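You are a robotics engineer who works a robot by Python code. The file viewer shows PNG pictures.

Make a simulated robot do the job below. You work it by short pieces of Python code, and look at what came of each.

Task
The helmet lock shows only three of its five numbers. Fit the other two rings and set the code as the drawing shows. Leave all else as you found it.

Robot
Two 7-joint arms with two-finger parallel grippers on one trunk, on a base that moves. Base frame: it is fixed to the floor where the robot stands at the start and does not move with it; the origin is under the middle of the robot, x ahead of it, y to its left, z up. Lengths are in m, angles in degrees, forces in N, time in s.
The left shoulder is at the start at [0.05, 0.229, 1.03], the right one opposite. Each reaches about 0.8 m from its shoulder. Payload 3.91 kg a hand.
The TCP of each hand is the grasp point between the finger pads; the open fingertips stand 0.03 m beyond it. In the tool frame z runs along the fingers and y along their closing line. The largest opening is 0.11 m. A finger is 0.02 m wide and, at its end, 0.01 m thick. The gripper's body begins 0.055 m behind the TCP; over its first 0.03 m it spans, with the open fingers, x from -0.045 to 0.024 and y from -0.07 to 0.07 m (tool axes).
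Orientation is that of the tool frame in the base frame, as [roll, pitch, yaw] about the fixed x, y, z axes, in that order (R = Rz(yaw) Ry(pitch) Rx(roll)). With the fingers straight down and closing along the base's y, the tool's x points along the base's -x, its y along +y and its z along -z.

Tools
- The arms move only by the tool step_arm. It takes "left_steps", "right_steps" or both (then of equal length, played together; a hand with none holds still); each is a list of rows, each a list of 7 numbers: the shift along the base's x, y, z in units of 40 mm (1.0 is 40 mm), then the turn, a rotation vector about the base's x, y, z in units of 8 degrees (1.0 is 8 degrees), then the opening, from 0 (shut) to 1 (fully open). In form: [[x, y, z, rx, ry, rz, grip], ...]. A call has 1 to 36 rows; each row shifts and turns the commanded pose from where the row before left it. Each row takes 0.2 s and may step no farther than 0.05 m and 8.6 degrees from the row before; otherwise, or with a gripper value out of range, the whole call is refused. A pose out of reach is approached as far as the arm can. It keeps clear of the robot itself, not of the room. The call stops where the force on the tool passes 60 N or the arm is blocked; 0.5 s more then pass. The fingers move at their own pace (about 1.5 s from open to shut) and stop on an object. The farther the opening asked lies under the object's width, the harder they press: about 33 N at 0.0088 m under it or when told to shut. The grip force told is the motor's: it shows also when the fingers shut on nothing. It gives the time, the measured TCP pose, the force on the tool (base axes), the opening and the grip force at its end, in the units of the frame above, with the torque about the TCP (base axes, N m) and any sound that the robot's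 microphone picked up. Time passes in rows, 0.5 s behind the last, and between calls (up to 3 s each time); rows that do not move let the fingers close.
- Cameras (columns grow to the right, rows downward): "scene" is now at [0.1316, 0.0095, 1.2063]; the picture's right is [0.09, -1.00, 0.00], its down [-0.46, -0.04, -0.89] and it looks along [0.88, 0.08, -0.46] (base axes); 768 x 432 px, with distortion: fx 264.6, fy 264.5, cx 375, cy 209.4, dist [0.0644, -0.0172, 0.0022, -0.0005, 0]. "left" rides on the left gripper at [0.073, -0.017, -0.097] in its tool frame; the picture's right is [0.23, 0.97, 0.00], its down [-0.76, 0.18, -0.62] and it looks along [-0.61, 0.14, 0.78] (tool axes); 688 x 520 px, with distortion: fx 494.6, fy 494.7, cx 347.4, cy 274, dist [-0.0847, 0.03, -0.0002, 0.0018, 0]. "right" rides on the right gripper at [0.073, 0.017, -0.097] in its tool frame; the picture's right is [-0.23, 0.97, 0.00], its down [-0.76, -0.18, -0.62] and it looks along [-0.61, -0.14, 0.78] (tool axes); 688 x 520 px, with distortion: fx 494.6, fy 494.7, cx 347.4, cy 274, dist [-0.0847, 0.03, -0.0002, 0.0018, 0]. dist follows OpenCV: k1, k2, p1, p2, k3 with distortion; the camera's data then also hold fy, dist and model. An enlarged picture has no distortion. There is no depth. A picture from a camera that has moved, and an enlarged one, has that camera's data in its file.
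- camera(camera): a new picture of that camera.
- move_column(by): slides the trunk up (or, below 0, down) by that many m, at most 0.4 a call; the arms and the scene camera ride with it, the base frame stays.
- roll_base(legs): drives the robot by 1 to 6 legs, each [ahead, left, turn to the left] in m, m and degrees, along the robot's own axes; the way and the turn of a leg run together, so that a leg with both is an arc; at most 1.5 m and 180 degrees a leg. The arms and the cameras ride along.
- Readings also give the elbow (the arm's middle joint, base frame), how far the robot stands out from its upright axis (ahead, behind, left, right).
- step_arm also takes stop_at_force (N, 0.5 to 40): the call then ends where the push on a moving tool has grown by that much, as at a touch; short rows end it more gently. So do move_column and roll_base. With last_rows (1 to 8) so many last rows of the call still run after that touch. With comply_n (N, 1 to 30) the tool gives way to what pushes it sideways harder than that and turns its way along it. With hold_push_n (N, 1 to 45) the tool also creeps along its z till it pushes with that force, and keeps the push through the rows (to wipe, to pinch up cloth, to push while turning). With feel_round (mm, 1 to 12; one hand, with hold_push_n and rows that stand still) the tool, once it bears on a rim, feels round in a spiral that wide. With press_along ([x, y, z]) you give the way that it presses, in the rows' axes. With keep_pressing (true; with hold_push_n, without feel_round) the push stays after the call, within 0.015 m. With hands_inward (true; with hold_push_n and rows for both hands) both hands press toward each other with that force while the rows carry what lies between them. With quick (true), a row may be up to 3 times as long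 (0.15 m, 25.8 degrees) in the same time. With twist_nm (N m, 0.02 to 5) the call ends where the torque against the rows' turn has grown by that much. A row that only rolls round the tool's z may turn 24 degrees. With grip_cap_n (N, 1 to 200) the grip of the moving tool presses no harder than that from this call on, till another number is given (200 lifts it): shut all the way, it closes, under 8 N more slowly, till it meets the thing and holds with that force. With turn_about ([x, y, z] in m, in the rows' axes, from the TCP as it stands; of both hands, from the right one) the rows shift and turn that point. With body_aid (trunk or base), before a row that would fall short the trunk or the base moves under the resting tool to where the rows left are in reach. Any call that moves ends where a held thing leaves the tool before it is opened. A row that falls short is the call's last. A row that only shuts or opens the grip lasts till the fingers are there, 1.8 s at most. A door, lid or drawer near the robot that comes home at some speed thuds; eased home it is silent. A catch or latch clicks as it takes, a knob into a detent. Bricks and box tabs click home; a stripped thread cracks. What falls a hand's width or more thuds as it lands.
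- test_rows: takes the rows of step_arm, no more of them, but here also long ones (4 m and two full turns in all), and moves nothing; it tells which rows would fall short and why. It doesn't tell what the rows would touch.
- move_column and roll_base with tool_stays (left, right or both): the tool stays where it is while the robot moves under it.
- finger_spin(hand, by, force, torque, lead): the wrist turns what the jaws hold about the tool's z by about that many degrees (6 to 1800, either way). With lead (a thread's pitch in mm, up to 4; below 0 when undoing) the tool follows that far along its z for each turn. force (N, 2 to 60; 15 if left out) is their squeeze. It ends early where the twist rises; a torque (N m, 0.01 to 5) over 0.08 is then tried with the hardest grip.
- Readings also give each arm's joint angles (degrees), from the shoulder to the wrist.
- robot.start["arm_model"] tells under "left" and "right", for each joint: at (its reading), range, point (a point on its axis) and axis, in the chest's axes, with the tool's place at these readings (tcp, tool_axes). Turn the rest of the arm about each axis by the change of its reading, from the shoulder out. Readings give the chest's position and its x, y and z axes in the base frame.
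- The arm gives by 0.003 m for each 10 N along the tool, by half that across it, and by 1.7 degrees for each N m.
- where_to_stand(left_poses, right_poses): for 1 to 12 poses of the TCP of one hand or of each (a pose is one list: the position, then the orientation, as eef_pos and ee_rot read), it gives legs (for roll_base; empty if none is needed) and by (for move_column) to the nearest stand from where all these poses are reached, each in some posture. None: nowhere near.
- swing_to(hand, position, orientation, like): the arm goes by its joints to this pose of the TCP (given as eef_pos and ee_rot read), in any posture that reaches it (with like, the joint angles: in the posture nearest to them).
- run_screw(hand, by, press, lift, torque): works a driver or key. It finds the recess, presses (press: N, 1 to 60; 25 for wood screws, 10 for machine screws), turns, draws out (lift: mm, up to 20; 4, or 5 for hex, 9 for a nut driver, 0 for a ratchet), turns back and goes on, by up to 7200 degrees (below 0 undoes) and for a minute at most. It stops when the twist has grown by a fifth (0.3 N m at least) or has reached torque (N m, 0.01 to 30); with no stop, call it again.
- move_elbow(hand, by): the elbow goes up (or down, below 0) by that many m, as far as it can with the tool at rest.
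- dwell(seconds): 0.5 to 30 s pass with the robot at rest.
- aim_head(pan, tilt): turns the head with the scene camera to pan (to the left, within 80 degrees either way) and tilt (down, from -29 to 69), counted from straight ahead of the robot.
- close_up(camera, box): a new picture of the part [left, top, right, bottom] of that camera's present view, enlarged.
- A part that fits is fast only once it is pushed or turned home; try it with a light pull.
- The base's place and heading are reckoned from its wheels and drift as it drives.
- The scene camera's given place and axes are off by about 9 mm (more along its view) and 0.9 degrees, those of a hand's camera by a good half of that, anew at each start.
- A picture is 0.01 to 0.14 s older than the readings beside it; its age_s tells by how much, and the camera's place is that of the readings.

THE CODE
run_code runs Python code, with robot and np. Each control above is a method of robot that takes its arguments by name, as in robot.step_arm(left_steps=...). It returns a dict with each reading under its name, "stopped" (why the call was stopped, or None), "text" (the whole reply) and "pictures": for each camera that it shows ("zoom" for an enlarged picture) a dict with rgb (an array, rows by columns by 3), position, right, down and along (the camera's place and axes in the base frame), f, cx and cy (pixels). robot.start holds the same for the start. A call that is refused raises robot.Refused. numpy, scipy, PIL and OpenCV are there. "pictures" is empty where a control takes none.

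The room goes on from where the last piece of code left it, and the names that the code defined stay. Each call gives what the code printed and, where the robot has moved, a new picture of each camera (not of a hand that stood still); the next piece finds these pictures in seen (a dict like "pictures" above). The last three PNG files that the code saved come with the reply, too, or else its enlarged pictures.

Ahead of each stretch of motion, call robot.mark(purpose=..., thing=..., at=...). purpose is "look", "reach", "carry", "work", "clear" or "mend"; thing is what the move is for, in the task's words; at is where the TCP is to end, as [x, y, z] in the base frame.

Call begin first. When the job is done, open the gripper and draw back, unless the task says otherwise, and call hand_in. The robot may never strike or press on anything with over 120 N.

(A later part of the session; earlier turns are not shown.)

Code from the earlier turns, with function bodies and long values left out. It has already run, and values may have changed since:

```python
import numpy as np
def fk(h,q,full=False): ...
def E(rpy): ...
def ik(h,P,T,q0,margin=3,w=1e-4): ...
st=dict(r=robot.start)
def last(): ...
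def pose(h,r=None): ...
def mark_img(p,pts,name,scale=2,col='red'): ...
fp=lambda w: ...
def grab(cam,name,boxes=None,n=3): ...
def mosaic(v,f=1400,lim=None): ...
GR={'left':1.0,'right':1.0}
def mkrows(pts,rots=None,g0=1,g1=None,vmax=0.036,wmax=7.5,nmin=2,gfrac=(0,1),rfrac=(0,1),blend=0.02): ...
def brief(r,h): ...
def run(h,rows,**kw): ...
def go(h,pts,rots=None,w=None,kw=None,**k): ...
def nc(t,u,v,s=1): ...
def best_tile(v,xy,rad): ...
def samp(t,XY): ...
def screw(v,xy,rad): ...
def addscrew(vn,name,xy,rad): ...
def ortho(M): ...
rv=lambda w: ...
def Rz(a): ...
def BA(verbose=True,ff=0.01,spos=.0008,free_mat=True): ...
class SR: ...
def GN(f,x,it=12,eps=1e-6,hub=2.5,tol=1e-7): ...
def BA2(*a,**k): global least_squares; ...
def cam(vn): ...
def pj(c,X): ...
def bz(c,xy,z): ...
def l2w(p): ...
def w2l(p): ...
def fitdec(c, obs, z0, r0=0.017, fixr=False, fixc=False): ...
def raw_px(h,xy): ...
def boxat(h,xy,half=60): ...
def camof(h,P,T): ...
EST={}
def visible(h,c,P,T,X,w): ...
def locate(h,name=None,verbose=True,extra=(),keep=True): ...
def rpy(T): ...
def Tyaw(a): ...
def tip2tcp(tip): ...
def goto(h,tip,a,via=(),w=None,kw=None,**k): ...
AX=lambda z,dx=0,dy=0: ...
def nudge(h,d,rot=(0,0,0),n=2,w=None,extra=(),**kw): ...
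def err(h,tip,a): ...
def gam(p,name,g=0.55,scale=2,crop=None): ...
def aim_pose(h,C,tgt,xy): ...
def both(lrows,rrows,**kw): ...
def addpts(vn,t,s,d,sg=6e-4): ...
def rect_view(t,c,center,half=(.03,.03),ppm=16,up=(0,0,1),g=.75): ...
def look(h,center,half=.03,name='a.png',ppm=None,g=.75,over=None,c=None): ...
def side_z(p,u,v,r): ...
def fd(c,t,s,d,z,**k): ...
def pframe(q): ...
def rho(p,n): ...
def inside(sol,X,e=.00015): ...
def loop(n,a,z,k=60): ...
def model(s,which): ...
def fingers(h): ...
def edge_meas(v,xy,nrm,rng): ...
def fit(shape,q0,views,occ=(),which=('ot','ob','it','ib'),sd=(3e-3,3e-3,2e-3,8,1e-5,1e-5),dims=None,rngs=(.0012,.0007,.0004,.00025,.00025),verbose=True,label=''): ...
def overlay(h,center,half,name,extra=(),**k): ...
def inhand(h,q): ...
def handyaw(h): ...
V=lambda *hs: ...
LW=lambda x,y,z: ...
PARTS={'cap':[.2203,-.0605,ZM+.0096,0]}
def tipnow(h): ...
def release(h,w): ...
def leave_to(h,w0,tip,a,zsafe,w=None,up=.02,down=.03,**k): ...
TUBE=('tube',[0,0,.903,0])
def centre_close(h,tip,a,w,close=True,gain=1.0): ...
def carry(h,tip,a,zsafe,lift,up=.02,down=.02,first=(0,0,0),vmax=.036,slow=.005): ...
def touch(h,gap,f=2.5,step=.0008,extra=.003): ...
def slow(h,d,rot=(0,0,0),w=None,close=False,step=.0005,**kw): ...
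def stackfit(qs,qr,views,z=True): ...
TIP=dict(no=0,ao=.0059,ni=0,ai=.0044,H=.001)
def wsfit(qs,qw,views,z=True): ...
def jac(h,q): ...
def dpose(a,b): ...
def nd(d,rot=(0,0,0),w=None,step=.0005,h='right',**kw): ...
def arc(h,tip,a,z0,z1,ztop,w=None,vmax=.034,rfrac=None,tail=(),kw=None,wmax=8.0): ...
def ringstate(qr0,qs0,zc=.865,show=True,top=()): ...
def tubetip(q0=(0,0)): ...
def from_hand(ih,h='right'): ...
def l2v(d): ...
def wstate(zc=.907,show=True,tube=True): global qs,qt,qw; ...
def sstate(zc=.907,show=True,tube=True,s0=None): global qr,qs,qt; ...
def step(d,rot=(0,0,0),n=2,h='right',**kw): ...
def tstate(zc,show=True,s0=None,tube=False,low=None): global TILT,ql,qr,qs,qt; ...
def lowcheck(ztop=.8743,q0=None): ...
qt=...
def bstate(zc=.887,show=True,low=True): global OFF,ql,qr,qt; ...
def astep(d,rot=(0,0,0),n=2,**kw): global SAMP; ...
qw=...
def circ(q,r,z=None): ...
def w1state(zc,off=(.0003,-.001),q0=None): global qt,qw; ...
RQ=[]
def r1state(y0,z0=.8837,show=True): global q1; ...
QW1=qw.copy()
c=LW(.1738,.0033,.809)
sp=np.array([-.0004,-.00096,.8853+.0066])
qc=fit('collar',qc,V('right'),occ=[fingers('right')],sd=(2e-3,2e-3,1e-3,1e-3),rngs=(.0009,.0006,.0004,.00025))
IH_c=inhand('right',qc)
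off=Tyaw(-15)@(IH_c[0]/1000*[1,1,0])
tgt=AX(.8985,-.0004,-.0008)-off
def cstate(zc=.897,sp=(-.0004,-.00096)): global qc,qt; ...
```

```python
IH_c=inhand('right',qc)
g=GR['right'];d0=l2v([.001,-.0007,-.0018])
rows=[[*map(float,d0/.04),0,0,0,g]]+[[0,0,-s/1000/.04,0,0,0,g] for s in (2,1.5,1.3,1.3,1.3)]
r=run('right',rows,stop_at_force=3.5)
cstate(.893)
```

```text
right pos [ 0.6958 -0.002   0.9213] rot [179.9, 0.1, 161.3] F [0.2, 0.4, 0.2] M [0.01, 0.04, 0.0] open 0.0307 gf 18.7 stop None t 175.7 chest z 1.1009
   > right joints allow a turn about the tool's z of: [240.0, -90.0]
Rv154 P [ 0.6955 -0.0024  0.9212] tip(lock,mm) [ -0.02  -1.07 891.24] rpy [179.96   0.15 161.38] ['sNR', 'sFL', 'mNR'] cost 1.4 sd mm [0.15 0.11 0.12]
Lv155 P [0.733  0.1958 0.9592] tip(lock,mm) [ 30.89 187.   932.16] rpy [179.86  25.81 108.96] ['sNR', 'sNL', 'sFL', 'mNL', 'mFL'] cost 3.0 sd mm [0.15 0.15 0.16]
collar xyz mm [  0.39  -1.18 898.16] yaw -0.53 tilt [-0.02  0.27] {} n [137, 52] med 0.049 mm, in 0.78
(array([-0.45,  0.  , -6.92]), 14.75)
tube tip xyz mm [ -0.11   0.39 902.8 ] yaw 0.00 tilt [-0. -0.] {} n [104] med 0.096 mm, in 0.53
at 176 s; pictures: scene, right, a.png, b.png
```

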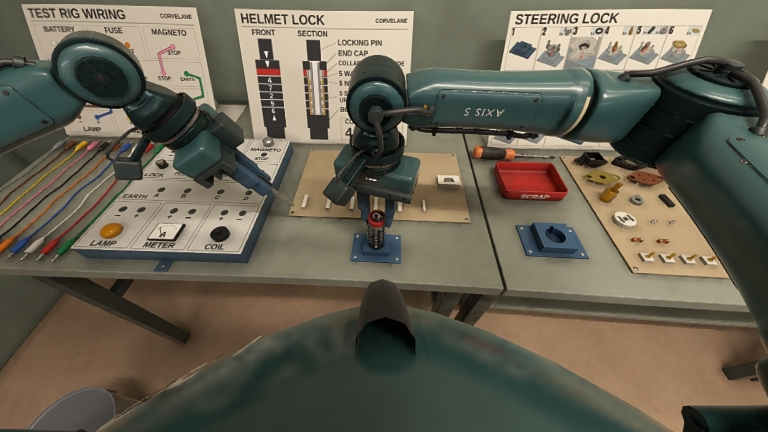

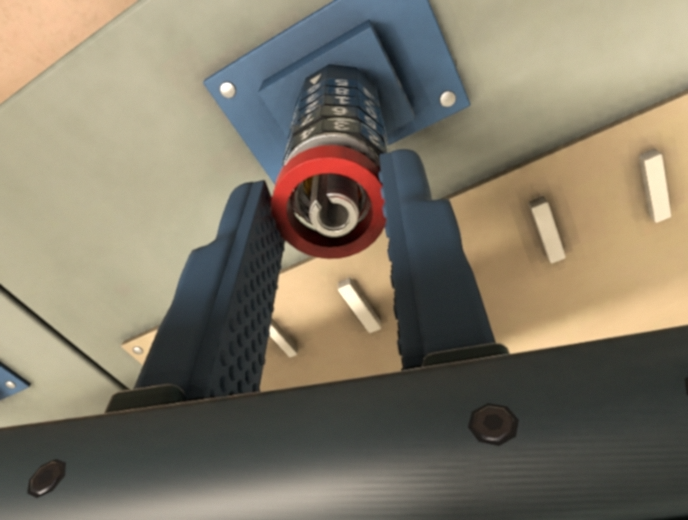

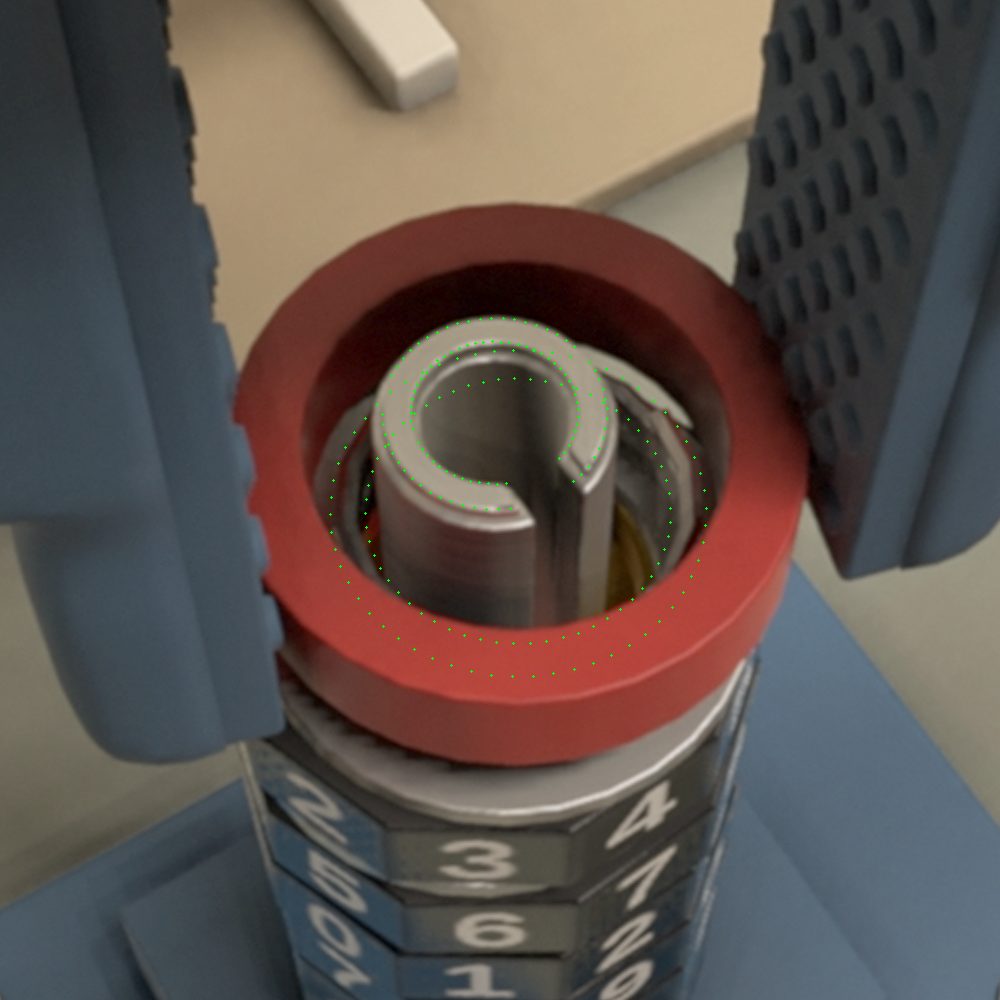

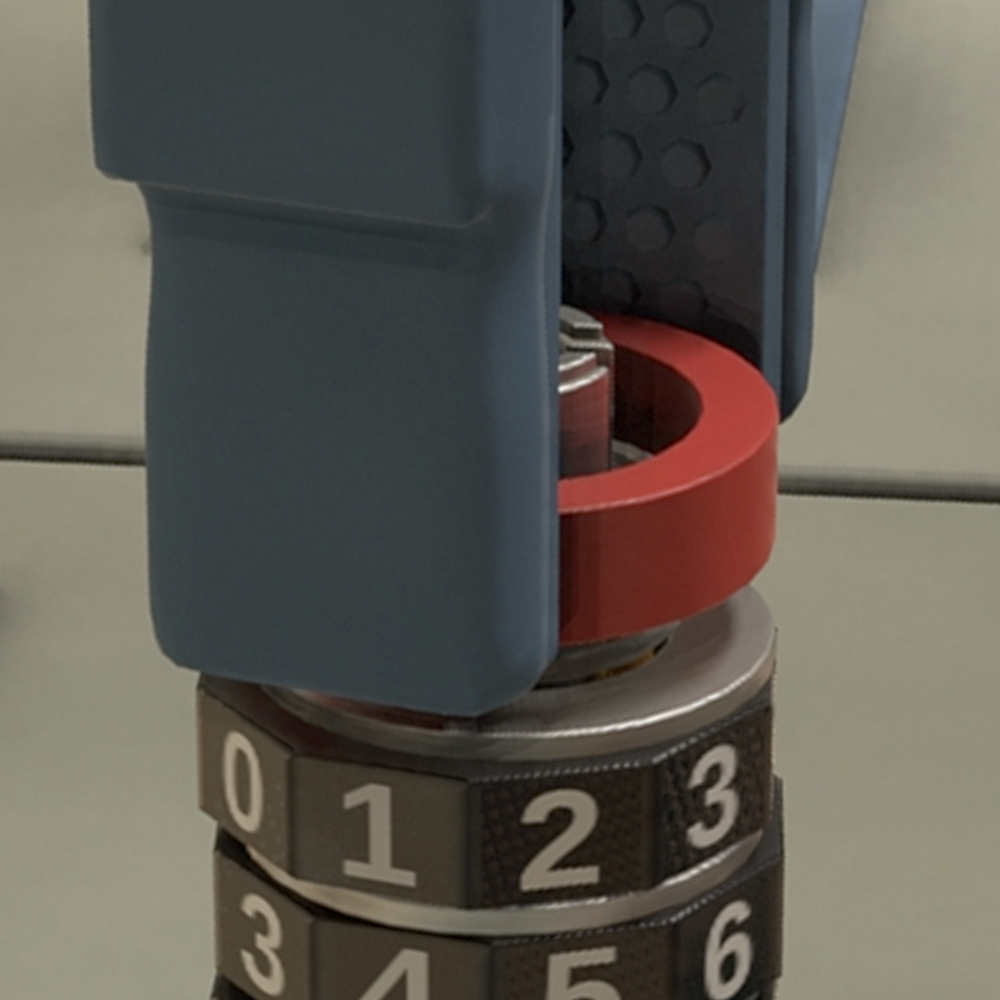

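```python
g=GR['right']
rows=[[*map(float,l2v(np.array(d)/1000)/.04),0,0,0,g] for d in ([-.2,.3,-1.6],[-.2,.7,-1.5],[-.1,.7,-1.0],[0,0,-.4])]
r=run('right',rows,stop_at_force=3.5)
cstate(.89,sp=(-.0003,-.0003))
```

```text
right pos [ 0.6953 -0.0002  0.9166] rot [179.9, 0.1, 161.3] F [-0.6, 0.5, -0.3] M [-0.04, -0.01, -0.01] open 0.0307 gf 17.7 stop None t 176.8 chest z 1.1009
   > right joints allow a turn about the tool's z of: [240.0, -90.0]
Rv156 P [ 0.6945 -0.0004  0.9165] tip(lock,mm) [ -1.08   0.89 886.47] rpy [179.94   0.14 161.37] ['sNR', 'sFL', 'mNR'] cost 1.5 sd mm [0.14 0.1  0.12]
Lv157 P [0.733  0.1959 0.9591] tip(lock,mm) [ 30.85 187.04 932.14] rpy [179.85  25.82 108.96] ['sNR', 'sNL', 'sFL', 'mNL', 'mFL'] cost 2.6 sd mm [0.15 0.15 0.16]
collar xyz mm [ -0.7    0.79 893.44] yaw -0.54 tilt [-0.04  0.46] {} n [119, 54] med 0.047 mm, in 0.76
(array([-0.41,  0.01, -6.96]), 14.75)
tube tip xyz mm [ -0.07   0.42 902.8 ] yaw -0.00 tilt [-0. -0.] {} n [102] med 0.064 mm, in 0.88
at 177 s; pictures: scene, right, a.png, b.png
```

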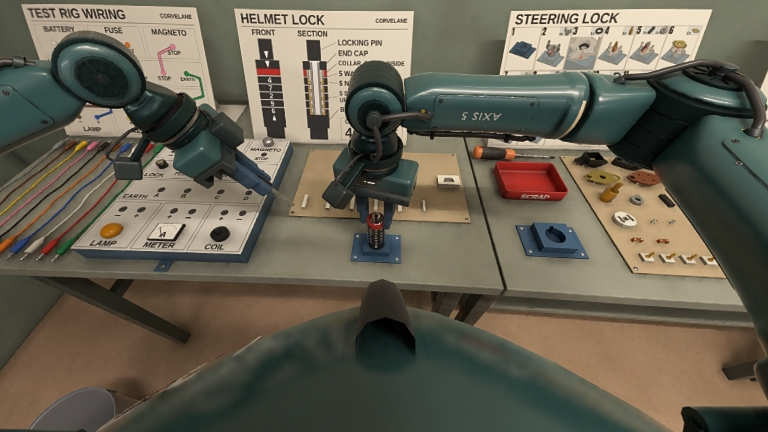

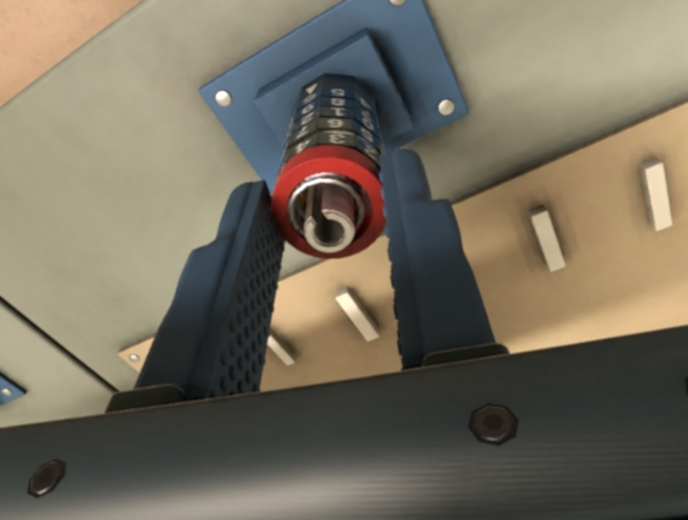

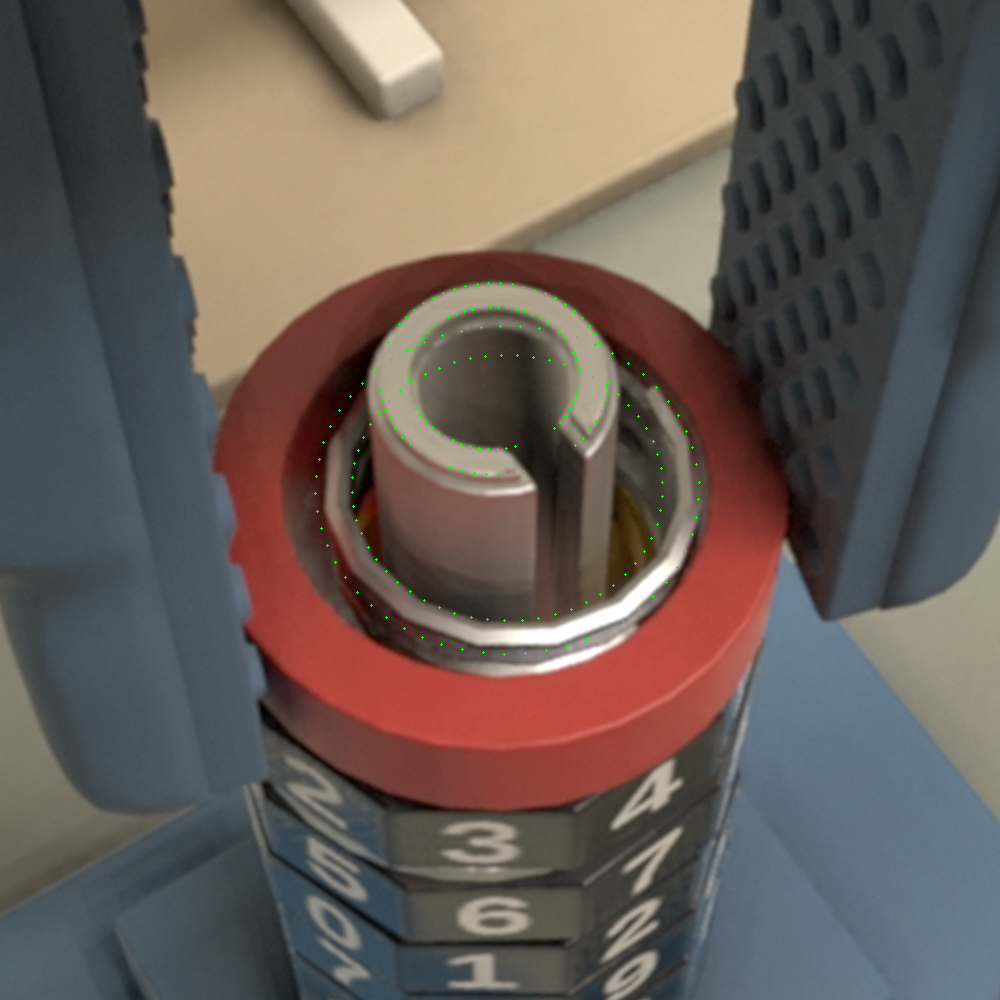

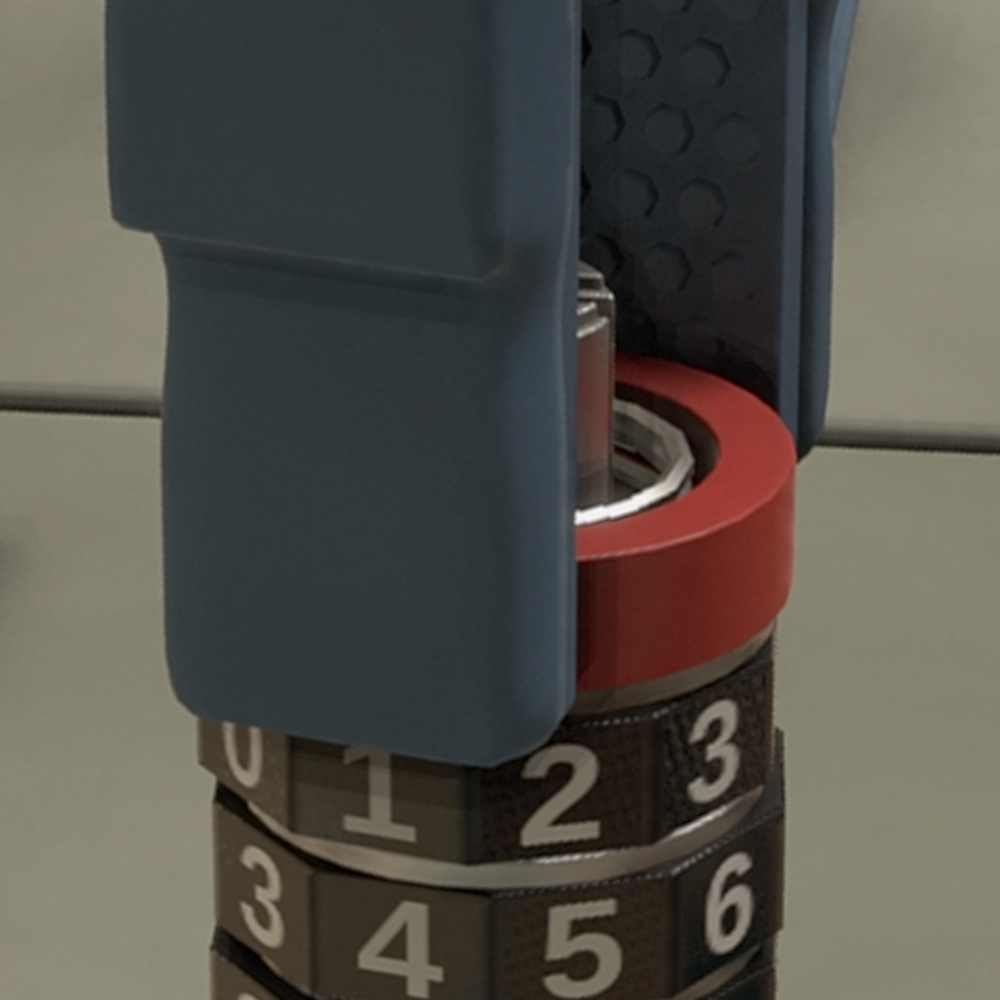

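```python
robot.mark(purpose='clear',thing='collar',at=list(map(float,tip2tcp(AX(.912)))))
release('right',.045)
tgt=LW(.2203,-.0607,.8078)
robot.mark(purpose='reach',thing='end cap',at=list(map(float,tip2tcp(tgt))))
r=arc('right',tgt,-18,.908,.835,(.94,.905),tail=(.003,.0015))
v=locate('right');vL=locate('left');c=LW(.2203,-.0605,.81)
look('right',c,.03,None)
qk=fit('cap',PARTS['cap'],V('right'),occ=[fingers('right')],which=('ot','ob'),sd=(2e-3,2e-3,1e-3,5),rngs=(.0015,.0009,.0006,.0004,.00025))
print(inhand('right',qk))
overlay('right',c,.03,'a.png')
look('left',AX(.885),.028,'b.png')
QC=fit('collar',[-.0007,.0008,.893,0],V('left'),occ=[TUBE],sd=(1e-3,3e-4,1e-3,1e-3),rngs=(.0009,.0006,.0004,.00025))
```

```text
right pos [ 0.6953 -0.0001  0.9166] rot [179.9, 0.1, 161.3] F [0.0, -0.2, 0.2] M [-0.01, 0.01, -0.02] open 0.0455 gf 0.0 stop None t 177.4 chest z 1.1009
   > right joints allow a turn about the tool's z of: [240.0, -90.0]
right pos [ 0.9128 -0.0742  0.8375] rot [179.9, -0.4, 158.6] F [0.6, -0.3, 0.3] M [-0.01, -0.02, 0.01] open 0.0455 gf 0.0 stop None t 181.1 chest z 1.1009
   > right joints allow a turn about the tool's z of: [290.0, -50.0]
Rv158 P [ 0.9126 -0.0742  0.8373] tip(lock,mm) [220.68 -59.98 807.26] rpy [179.91  -0.44 158.65] [] cost 0.5 sd mm [0.57 0.57 0.57]
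Lv159 P [0.7329 0.1958 0.9592] tip(lock,mm) [ 30.8  187.   932.15] rpy [179.85  25.82 108.96] ['sNR', 'sNL', 'sFL', 'mNL', 'mFL'] cost 2.8 sd mm [0.15 0.15 0.16]
cap xyz mm [219.58 -60.41 813.87] yaw -0.06 tilt [-0.  0.] {} n [77] med 0.027 mm, in 0.88
(array([ 0.96, -0.74, -6.61]), 17.95)
collar xyz mm [ -0.56   0.84 893.53] yaw 0.00 tilt [ 0. -0.] {} n [128] med 0.046 mm, in 0.91
at 181 s; pictures: scene, right, a.png, b.png
```

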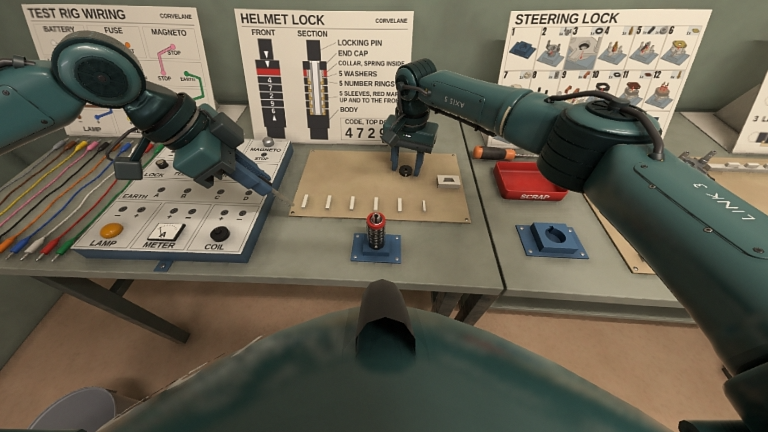

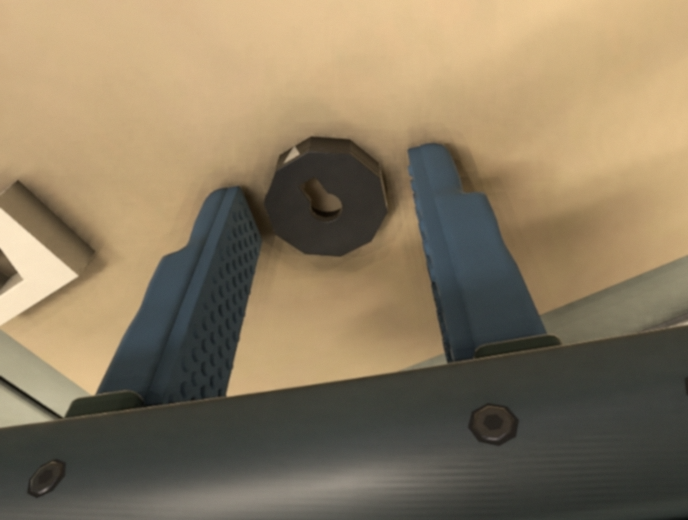

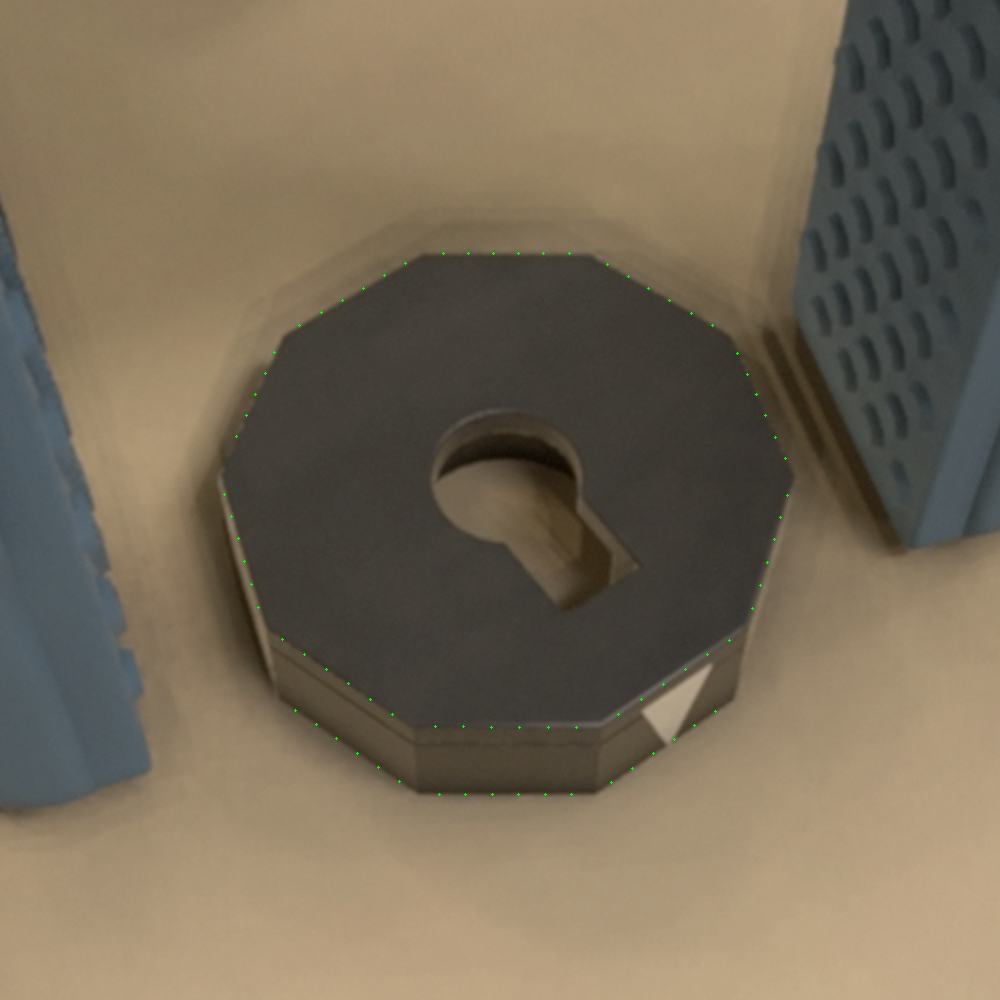

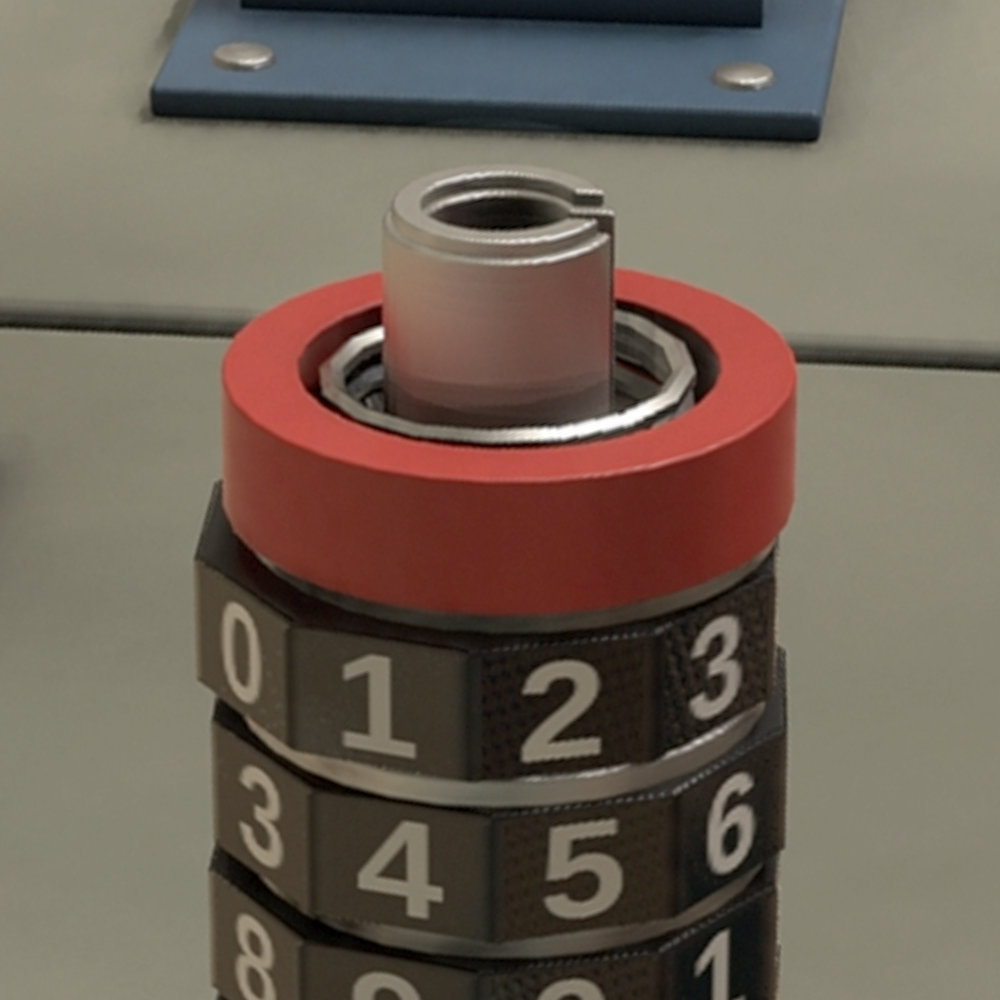

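```python
r=run('right',[[0,0,0,0,0,0,0]],grip_cap_n=200)
v=locate('right');look('right',c,.03,None)
qk=fit('cap',qk,V('right'),occ=[fingers('right')],which=('ot','ob'),sd=(2e-3,2e-3,1e-3,5),rngs=(.0015,.0009,.0006,.0004,.00025))
IH_k=inhand('right',qk);print(IH_k)
assert 0.029<st['r']['right_opening']<0.033
off=Tyaw(-15.2)@(IH_k[0]/1000*[1,1,0])
tgt=AX(.9028+.0045+.0096+IH_k[0][2]/1000,-.0001,.0004)-off
robot.mark(purpose='carry',thing='end cap',at=list(map(float,tip2tcp(AX(.8984)))))
r=arc('right',tgt,-15.2,.83,.918,(.93,.945),vmax=.032,tail=(.002,.001))
def kstate(zc=.907,show=True,tube=True):
    global qk,qt,QC,OFF
    v=locate('right');vL=locate('left');c=AX(zc)
    look('right',c,.03,None);look('left',c,.03,None);F=fingers('right')
    qk=fit('cap',from_hand(IH_k),V('right','left'),occ=[F],which=('ot','ob'),sd=(1e-3,1e-3,1e-3,5,.02,.02),rngs=(.0009,.0006,.0004,.00025,.00025));print(inhand('right',qk))
    qkl=fit('cap',qk,V('left'),occ=[F],which=('ot','ob'),sd=(1e-3,1e-4,1e-3,2,.01,.01),rngs=(.0004,.00025,.00025),label='cap, left view')
    qcl=fit('collar',QC,V('left'),occ=[F,TUBE,('cap',qk)],sd=(1e-3,1e-4,1e-3,1e-3),rngs=(.0009,.0006,.0004,.00025),label='collar, left view')
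    qcr=fit('collar',[-.0007,.0008,.8932,0],V('right'),occ=[F,TUBE,('cap',qk)],which=('ot','ob'),sd=(1e-3,1e-3,1e-4,1e-3),rngs=(.0009,.0006,.0004,.00025),label='collar, right view')
    if show: look('right',c,.028,'a.png');look('left',c,.028,'b.png')
kstate()
```

```text
right pos [ 0.9128 -0.0742  0.8373] rot [179.9, -0.4, 158.6] F [0.4, -0.5, 0.0] M [0.01, -0.03, -0.04] open 0.0314 gf 33.1 stop None t 181.8 chest z 1.1009
   > right joints allow a turn about the tool's z of: [290.0, -50.0]
Rv160 P [ 0.9126 -0.0743  0.8371] tip(lock,mm) [220.64 -59.99 807.07] rpy [179.92  -0.43 158.65] [] cost 0.5 sd mm [0.57 0.57 0.57]
cap xyz mm [219.89 -59.77 813.95] yaw -0.03 tilt [-0.  0.] {} n [61] med 0.029 mm, in 0.95
(array([ 0.83, -0.02, -6.88]), 17.98)
right pos [ 0.6956 -0.002   0.941 ] rot [179.7, 0.2, 161.6] F [0.5, -0.3, -0.1] M [-0.04, 0.01, -0.02] open 0.0314 gf 32.8 stop None t 185.7 chest z 1.1062
   > right joints allow a turn about the tool's z of: [290.0, -90.0]
Rv161 P [ 0.6956 -0.0023  0.9411] tip(lock,mm) [  0.19  -0.88 911.11] rpy [179.8    0.32 161.65] ['sNR', 'sFL', 'mNR'] cost 4.3 sd mm [0.17 0.13 0.14]
Lv162 P [0.733  0.1959 0.9592] tip(lock,mm) [ 30.87 187.04 932.18] rpy [179.85  25.82 108.96] ['sNR', 'sNL', 'sFL', 'mNR', 'mNL', 'mFL'] cost 2.5 sd mm [0.15 0.13 0.15]
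cap xyz mm [ -0.8   -0.62 918.37] yaw 2.43 tilt [-0.04  0.19] {} n [62, 32] med 0.047 mm, in 0.81
(array([ 0.98,  0.03, -7.26]), 17.44)
cap, left view xyz mm [ -0.72  -0.62 918.44] yaw 1.95 tilt [-0.19 -0.13] {} n [32] med 0.041 mm, in 0.94
collar, left view xyz mm [ -0.52   0.84 893.52] yaw 0.00 tilt [-0. -0.] {} n [129] med 0.060 mm, in 0.84
collar, right view xyz mm [ -0.69   0.7  893.21] yaw -0.00 tilt [0. 0.] {} n [46] med 0.053 mm, in 0.78
at 186 s; pictures: scene, right, a.png, b.png
```

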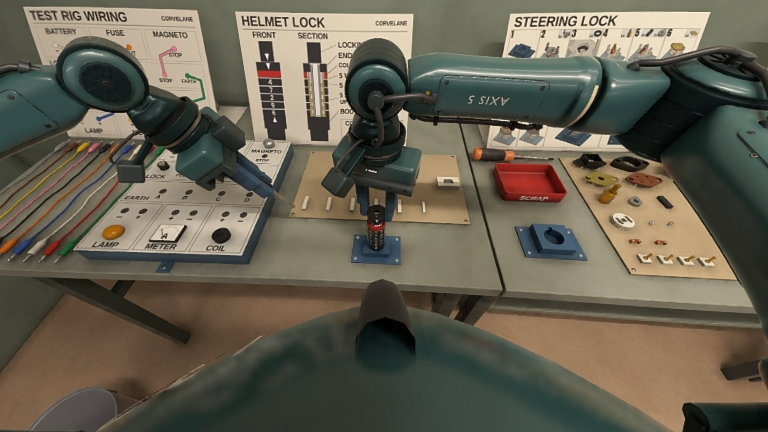

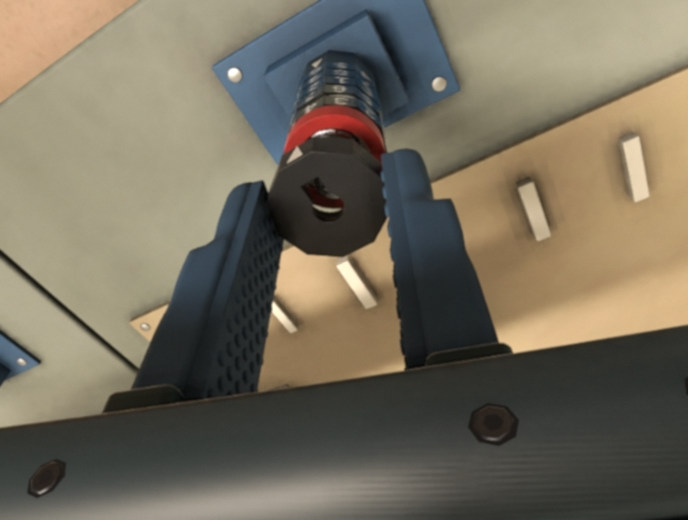

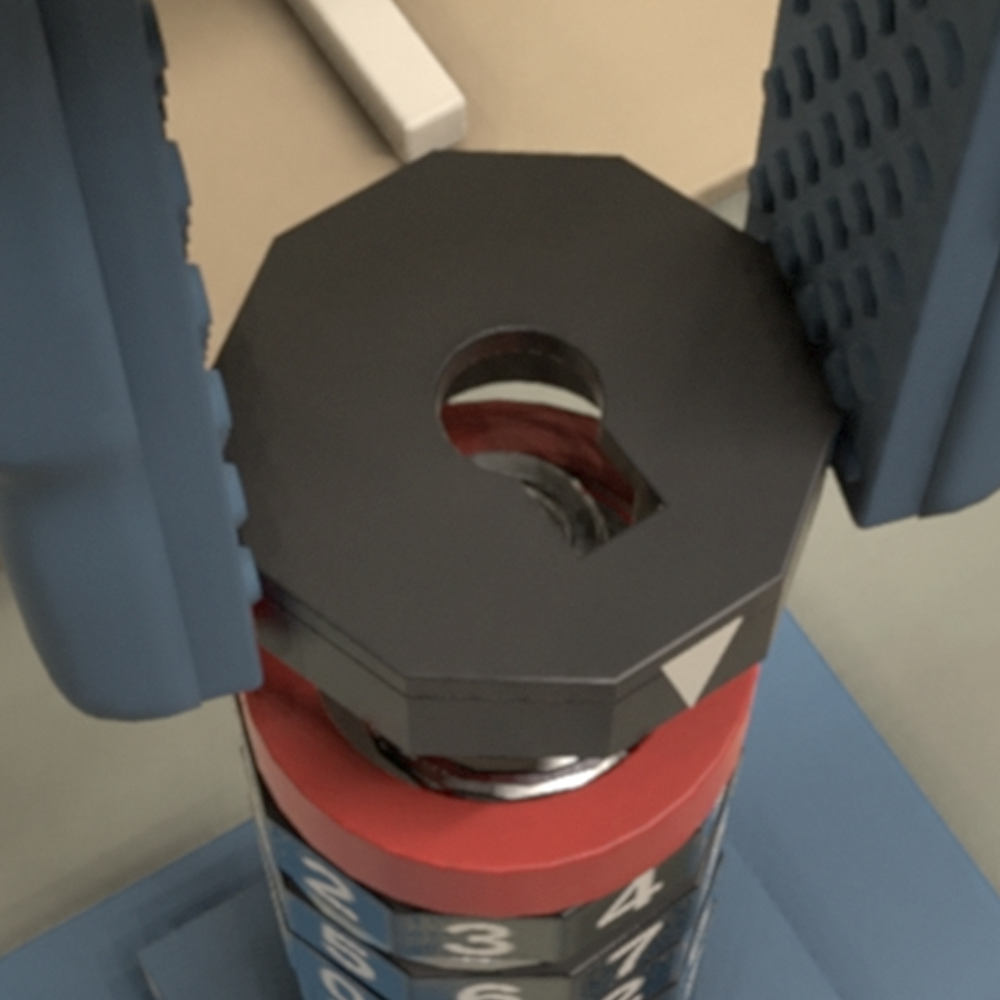

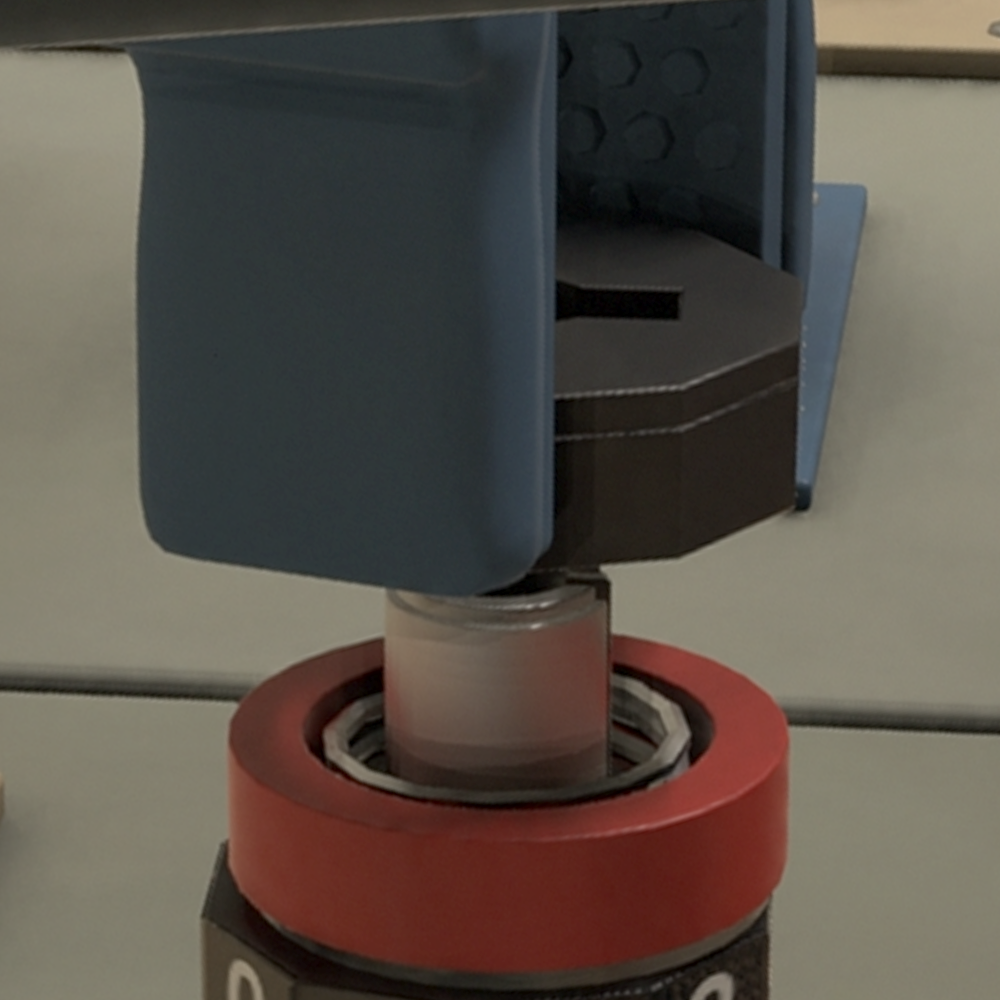

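```python
IH_k=inhand('right',qk)
r=step([.6,.85,-4.0],n=2)
kstate(.905)
```

```text
right pos [ 0.6963 -0.0007  0.9355] rot [179.7, 0.2, 161.7] F [-0.4, 0.7, -0.5] M [0.0, 0.0, 0.01] open 0.0314 gf 33.0 stop None t 186.4 chest z 1.1062
   > right joints allow a turn about the tool's z of: [250.0, -90.0]
Rv163 P [ 0.6965 -0.0021  0.9364] tip(lock,mm) [  1.06  -0.61 906.36] rpy [179.83   0.29 161.65] ['sNR', 'sFL', 'mNR'] cost 5.9 sd mm [0.16 0.12 0.14]
Lv164 P [0.733  0.1958 0.9591] tip(lock,mm) [ 30.87 187.   932.13] rpy [179.86  25.82 108.96] ['sNR', 'sNL', 'sFL', 'mNR', 'mNL', 'mFL'] cost 2.5 sd mm [0.15 0.13 0.15]
cap xyz mm [  0.06  -0.3  913.67] yaw 2.66 tilt [-0.11  0.22] {} n [62, 31] med 0.058 mm, in 0.84
(array([ 1.02,  0.07, -7.32]), 17.67)
cap, left view xyz mm [  0.01  -0.3  913.76] yaw 2.13 tilt [-0.17 -0.21] {} n [32] med 0.042 mm, in 0.91
collar, left view xyz mm [ -0.53   0.84 893.52] yaw -0.00 tilt [-0. -0.] {} n [112] med 0.062 mm, in 0.87
collar, right view xyz mm [ -0.6    0.76 893.21] yaw -0.00 tilt [0. 0.] {} n [45] med 0.054 mm, in 0.76
at 186 s; pictures: scene, right, a.png, b.png
```

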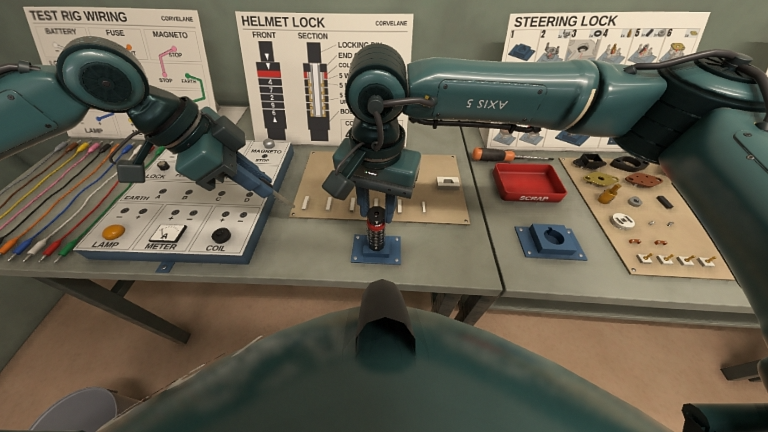

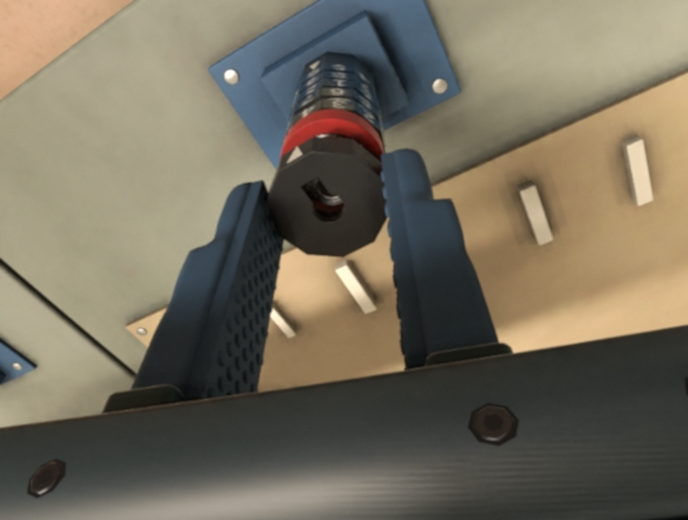

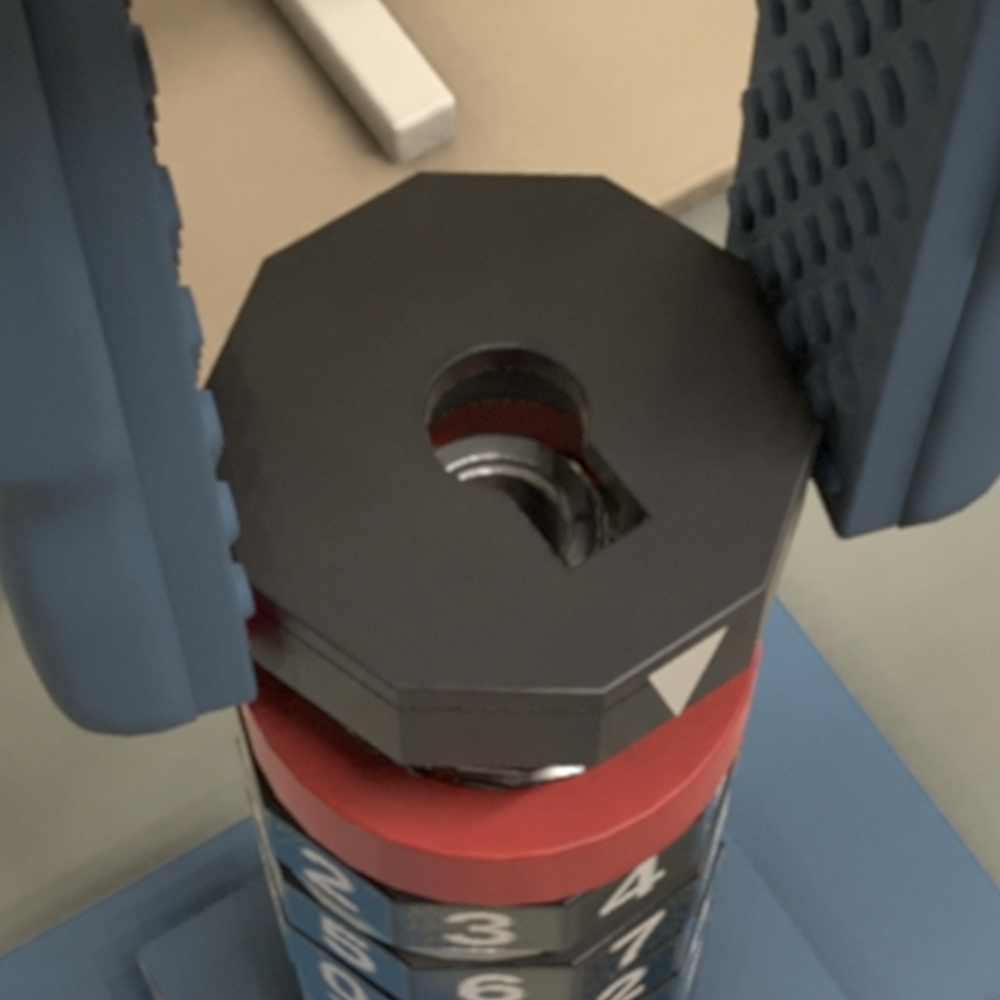

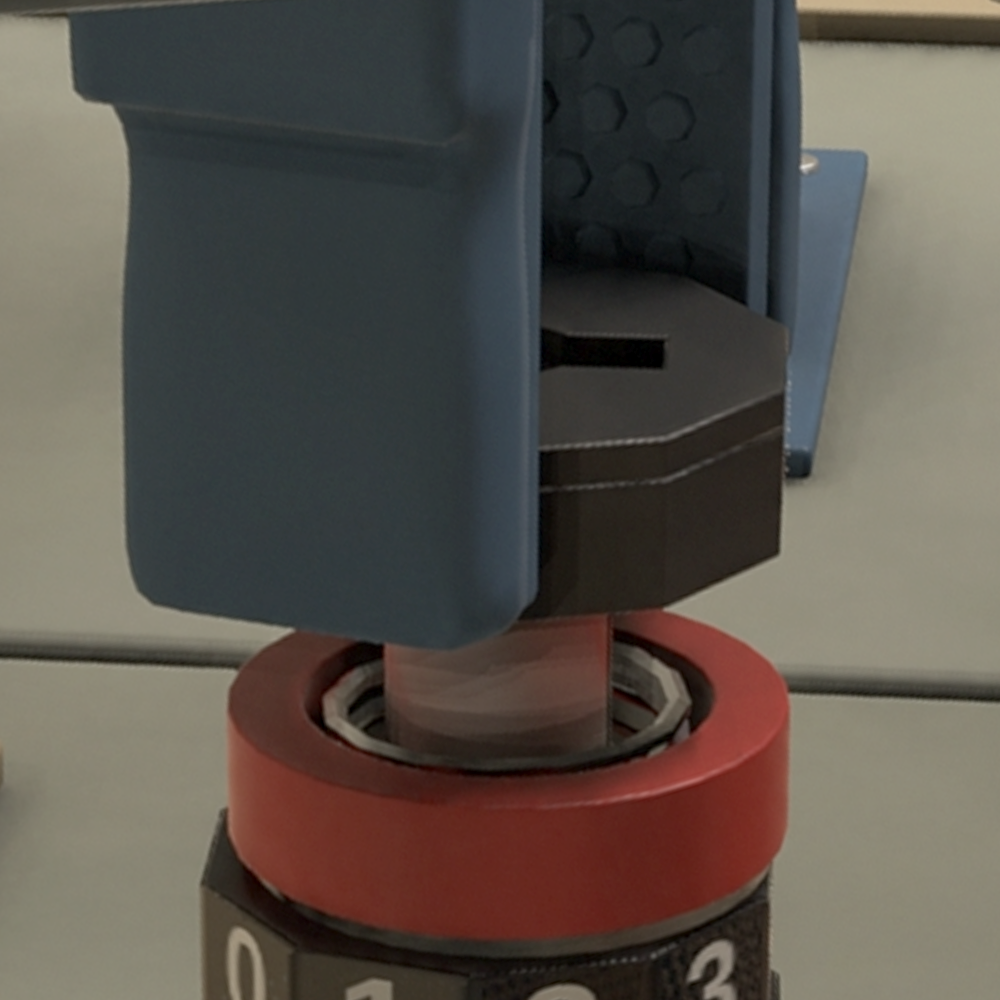

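```python
g=GR['right'];d0=l2v([.00003,.00055,-.0004])
rows=[[*map(float,d0/.04),0,0,0,g]]+[[0,0,-.0012/.04,0,0,0,g]]*9
r=run('right',rows,stop_at_force=4.5)
kstate(.90)
```

```text
right pos [0.6953 0.0002 0.934 ] rot [179.7, 0.2, 161.6] F [-0.1, -0.3, 1.1] M [-0.02, 0.0, -0.05] open 0.0314 gf 33.0 stop stopped in row 6 (right hand): the force on the tool changed by as much as was asked; the commanded pose now lies on the row's line, as far along as the tool got t 188.2 chest z 1.1062
   > right joints allow a turn about the tool's z of: [240.0, -90.0]
   > stopped in row 6 (right hand): the force on the tool changed by as much as was asked; the commanded pose now lies on the row's line, as far along as the tool got
Rv165 P [ 0.6966 -0.      0.9338] tip(lock,mm) [  1.05   1.46 903.85] rpy [179.84   0.33 161.65] ['sNR', 'sFL', 'mNR'] cost 3.5 sd mm [0.16 0.12 0.13]
Lv166 P [0.733  0.1958 0.9592] tip(lock,mm) [ 30.84 187.02 932.16] rpy [179.86  25.81 108.96] ['sNR', 'sNL', 'sFL', 'mNL', 'mFL'] cost 3.2 sd mm [0.15 0.15 0.16]
cap xyz mm [  0.07   1.78 911.11] yaw 2.59 tilt [-0.16  0.2 ] {} n [62, 34] med 0.043 mm, in 0.79
(array([ 0.98,  0.07, -7.27]), 17.6)
cap, left view xyz mm [  0.1    1.77 911.18] yaw 2.30 tilt [-0.2  -0.05] {} n [34] med 0.052 mm, in 0.79
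collar, left view xyz mm [ -0.21   0.86 893.24] yaw 0.00 tilt [-0.  0.] {} n [97] med 0.089 mm, in 0.58
collar, right view xyz mm [ -0.43   1.33 893.21] yaw -0.00 tilt [0. 0.] {} n [47] med 0.055 mm, in 0.74
at 188 s; pictures: scene, a.png, b.png
```

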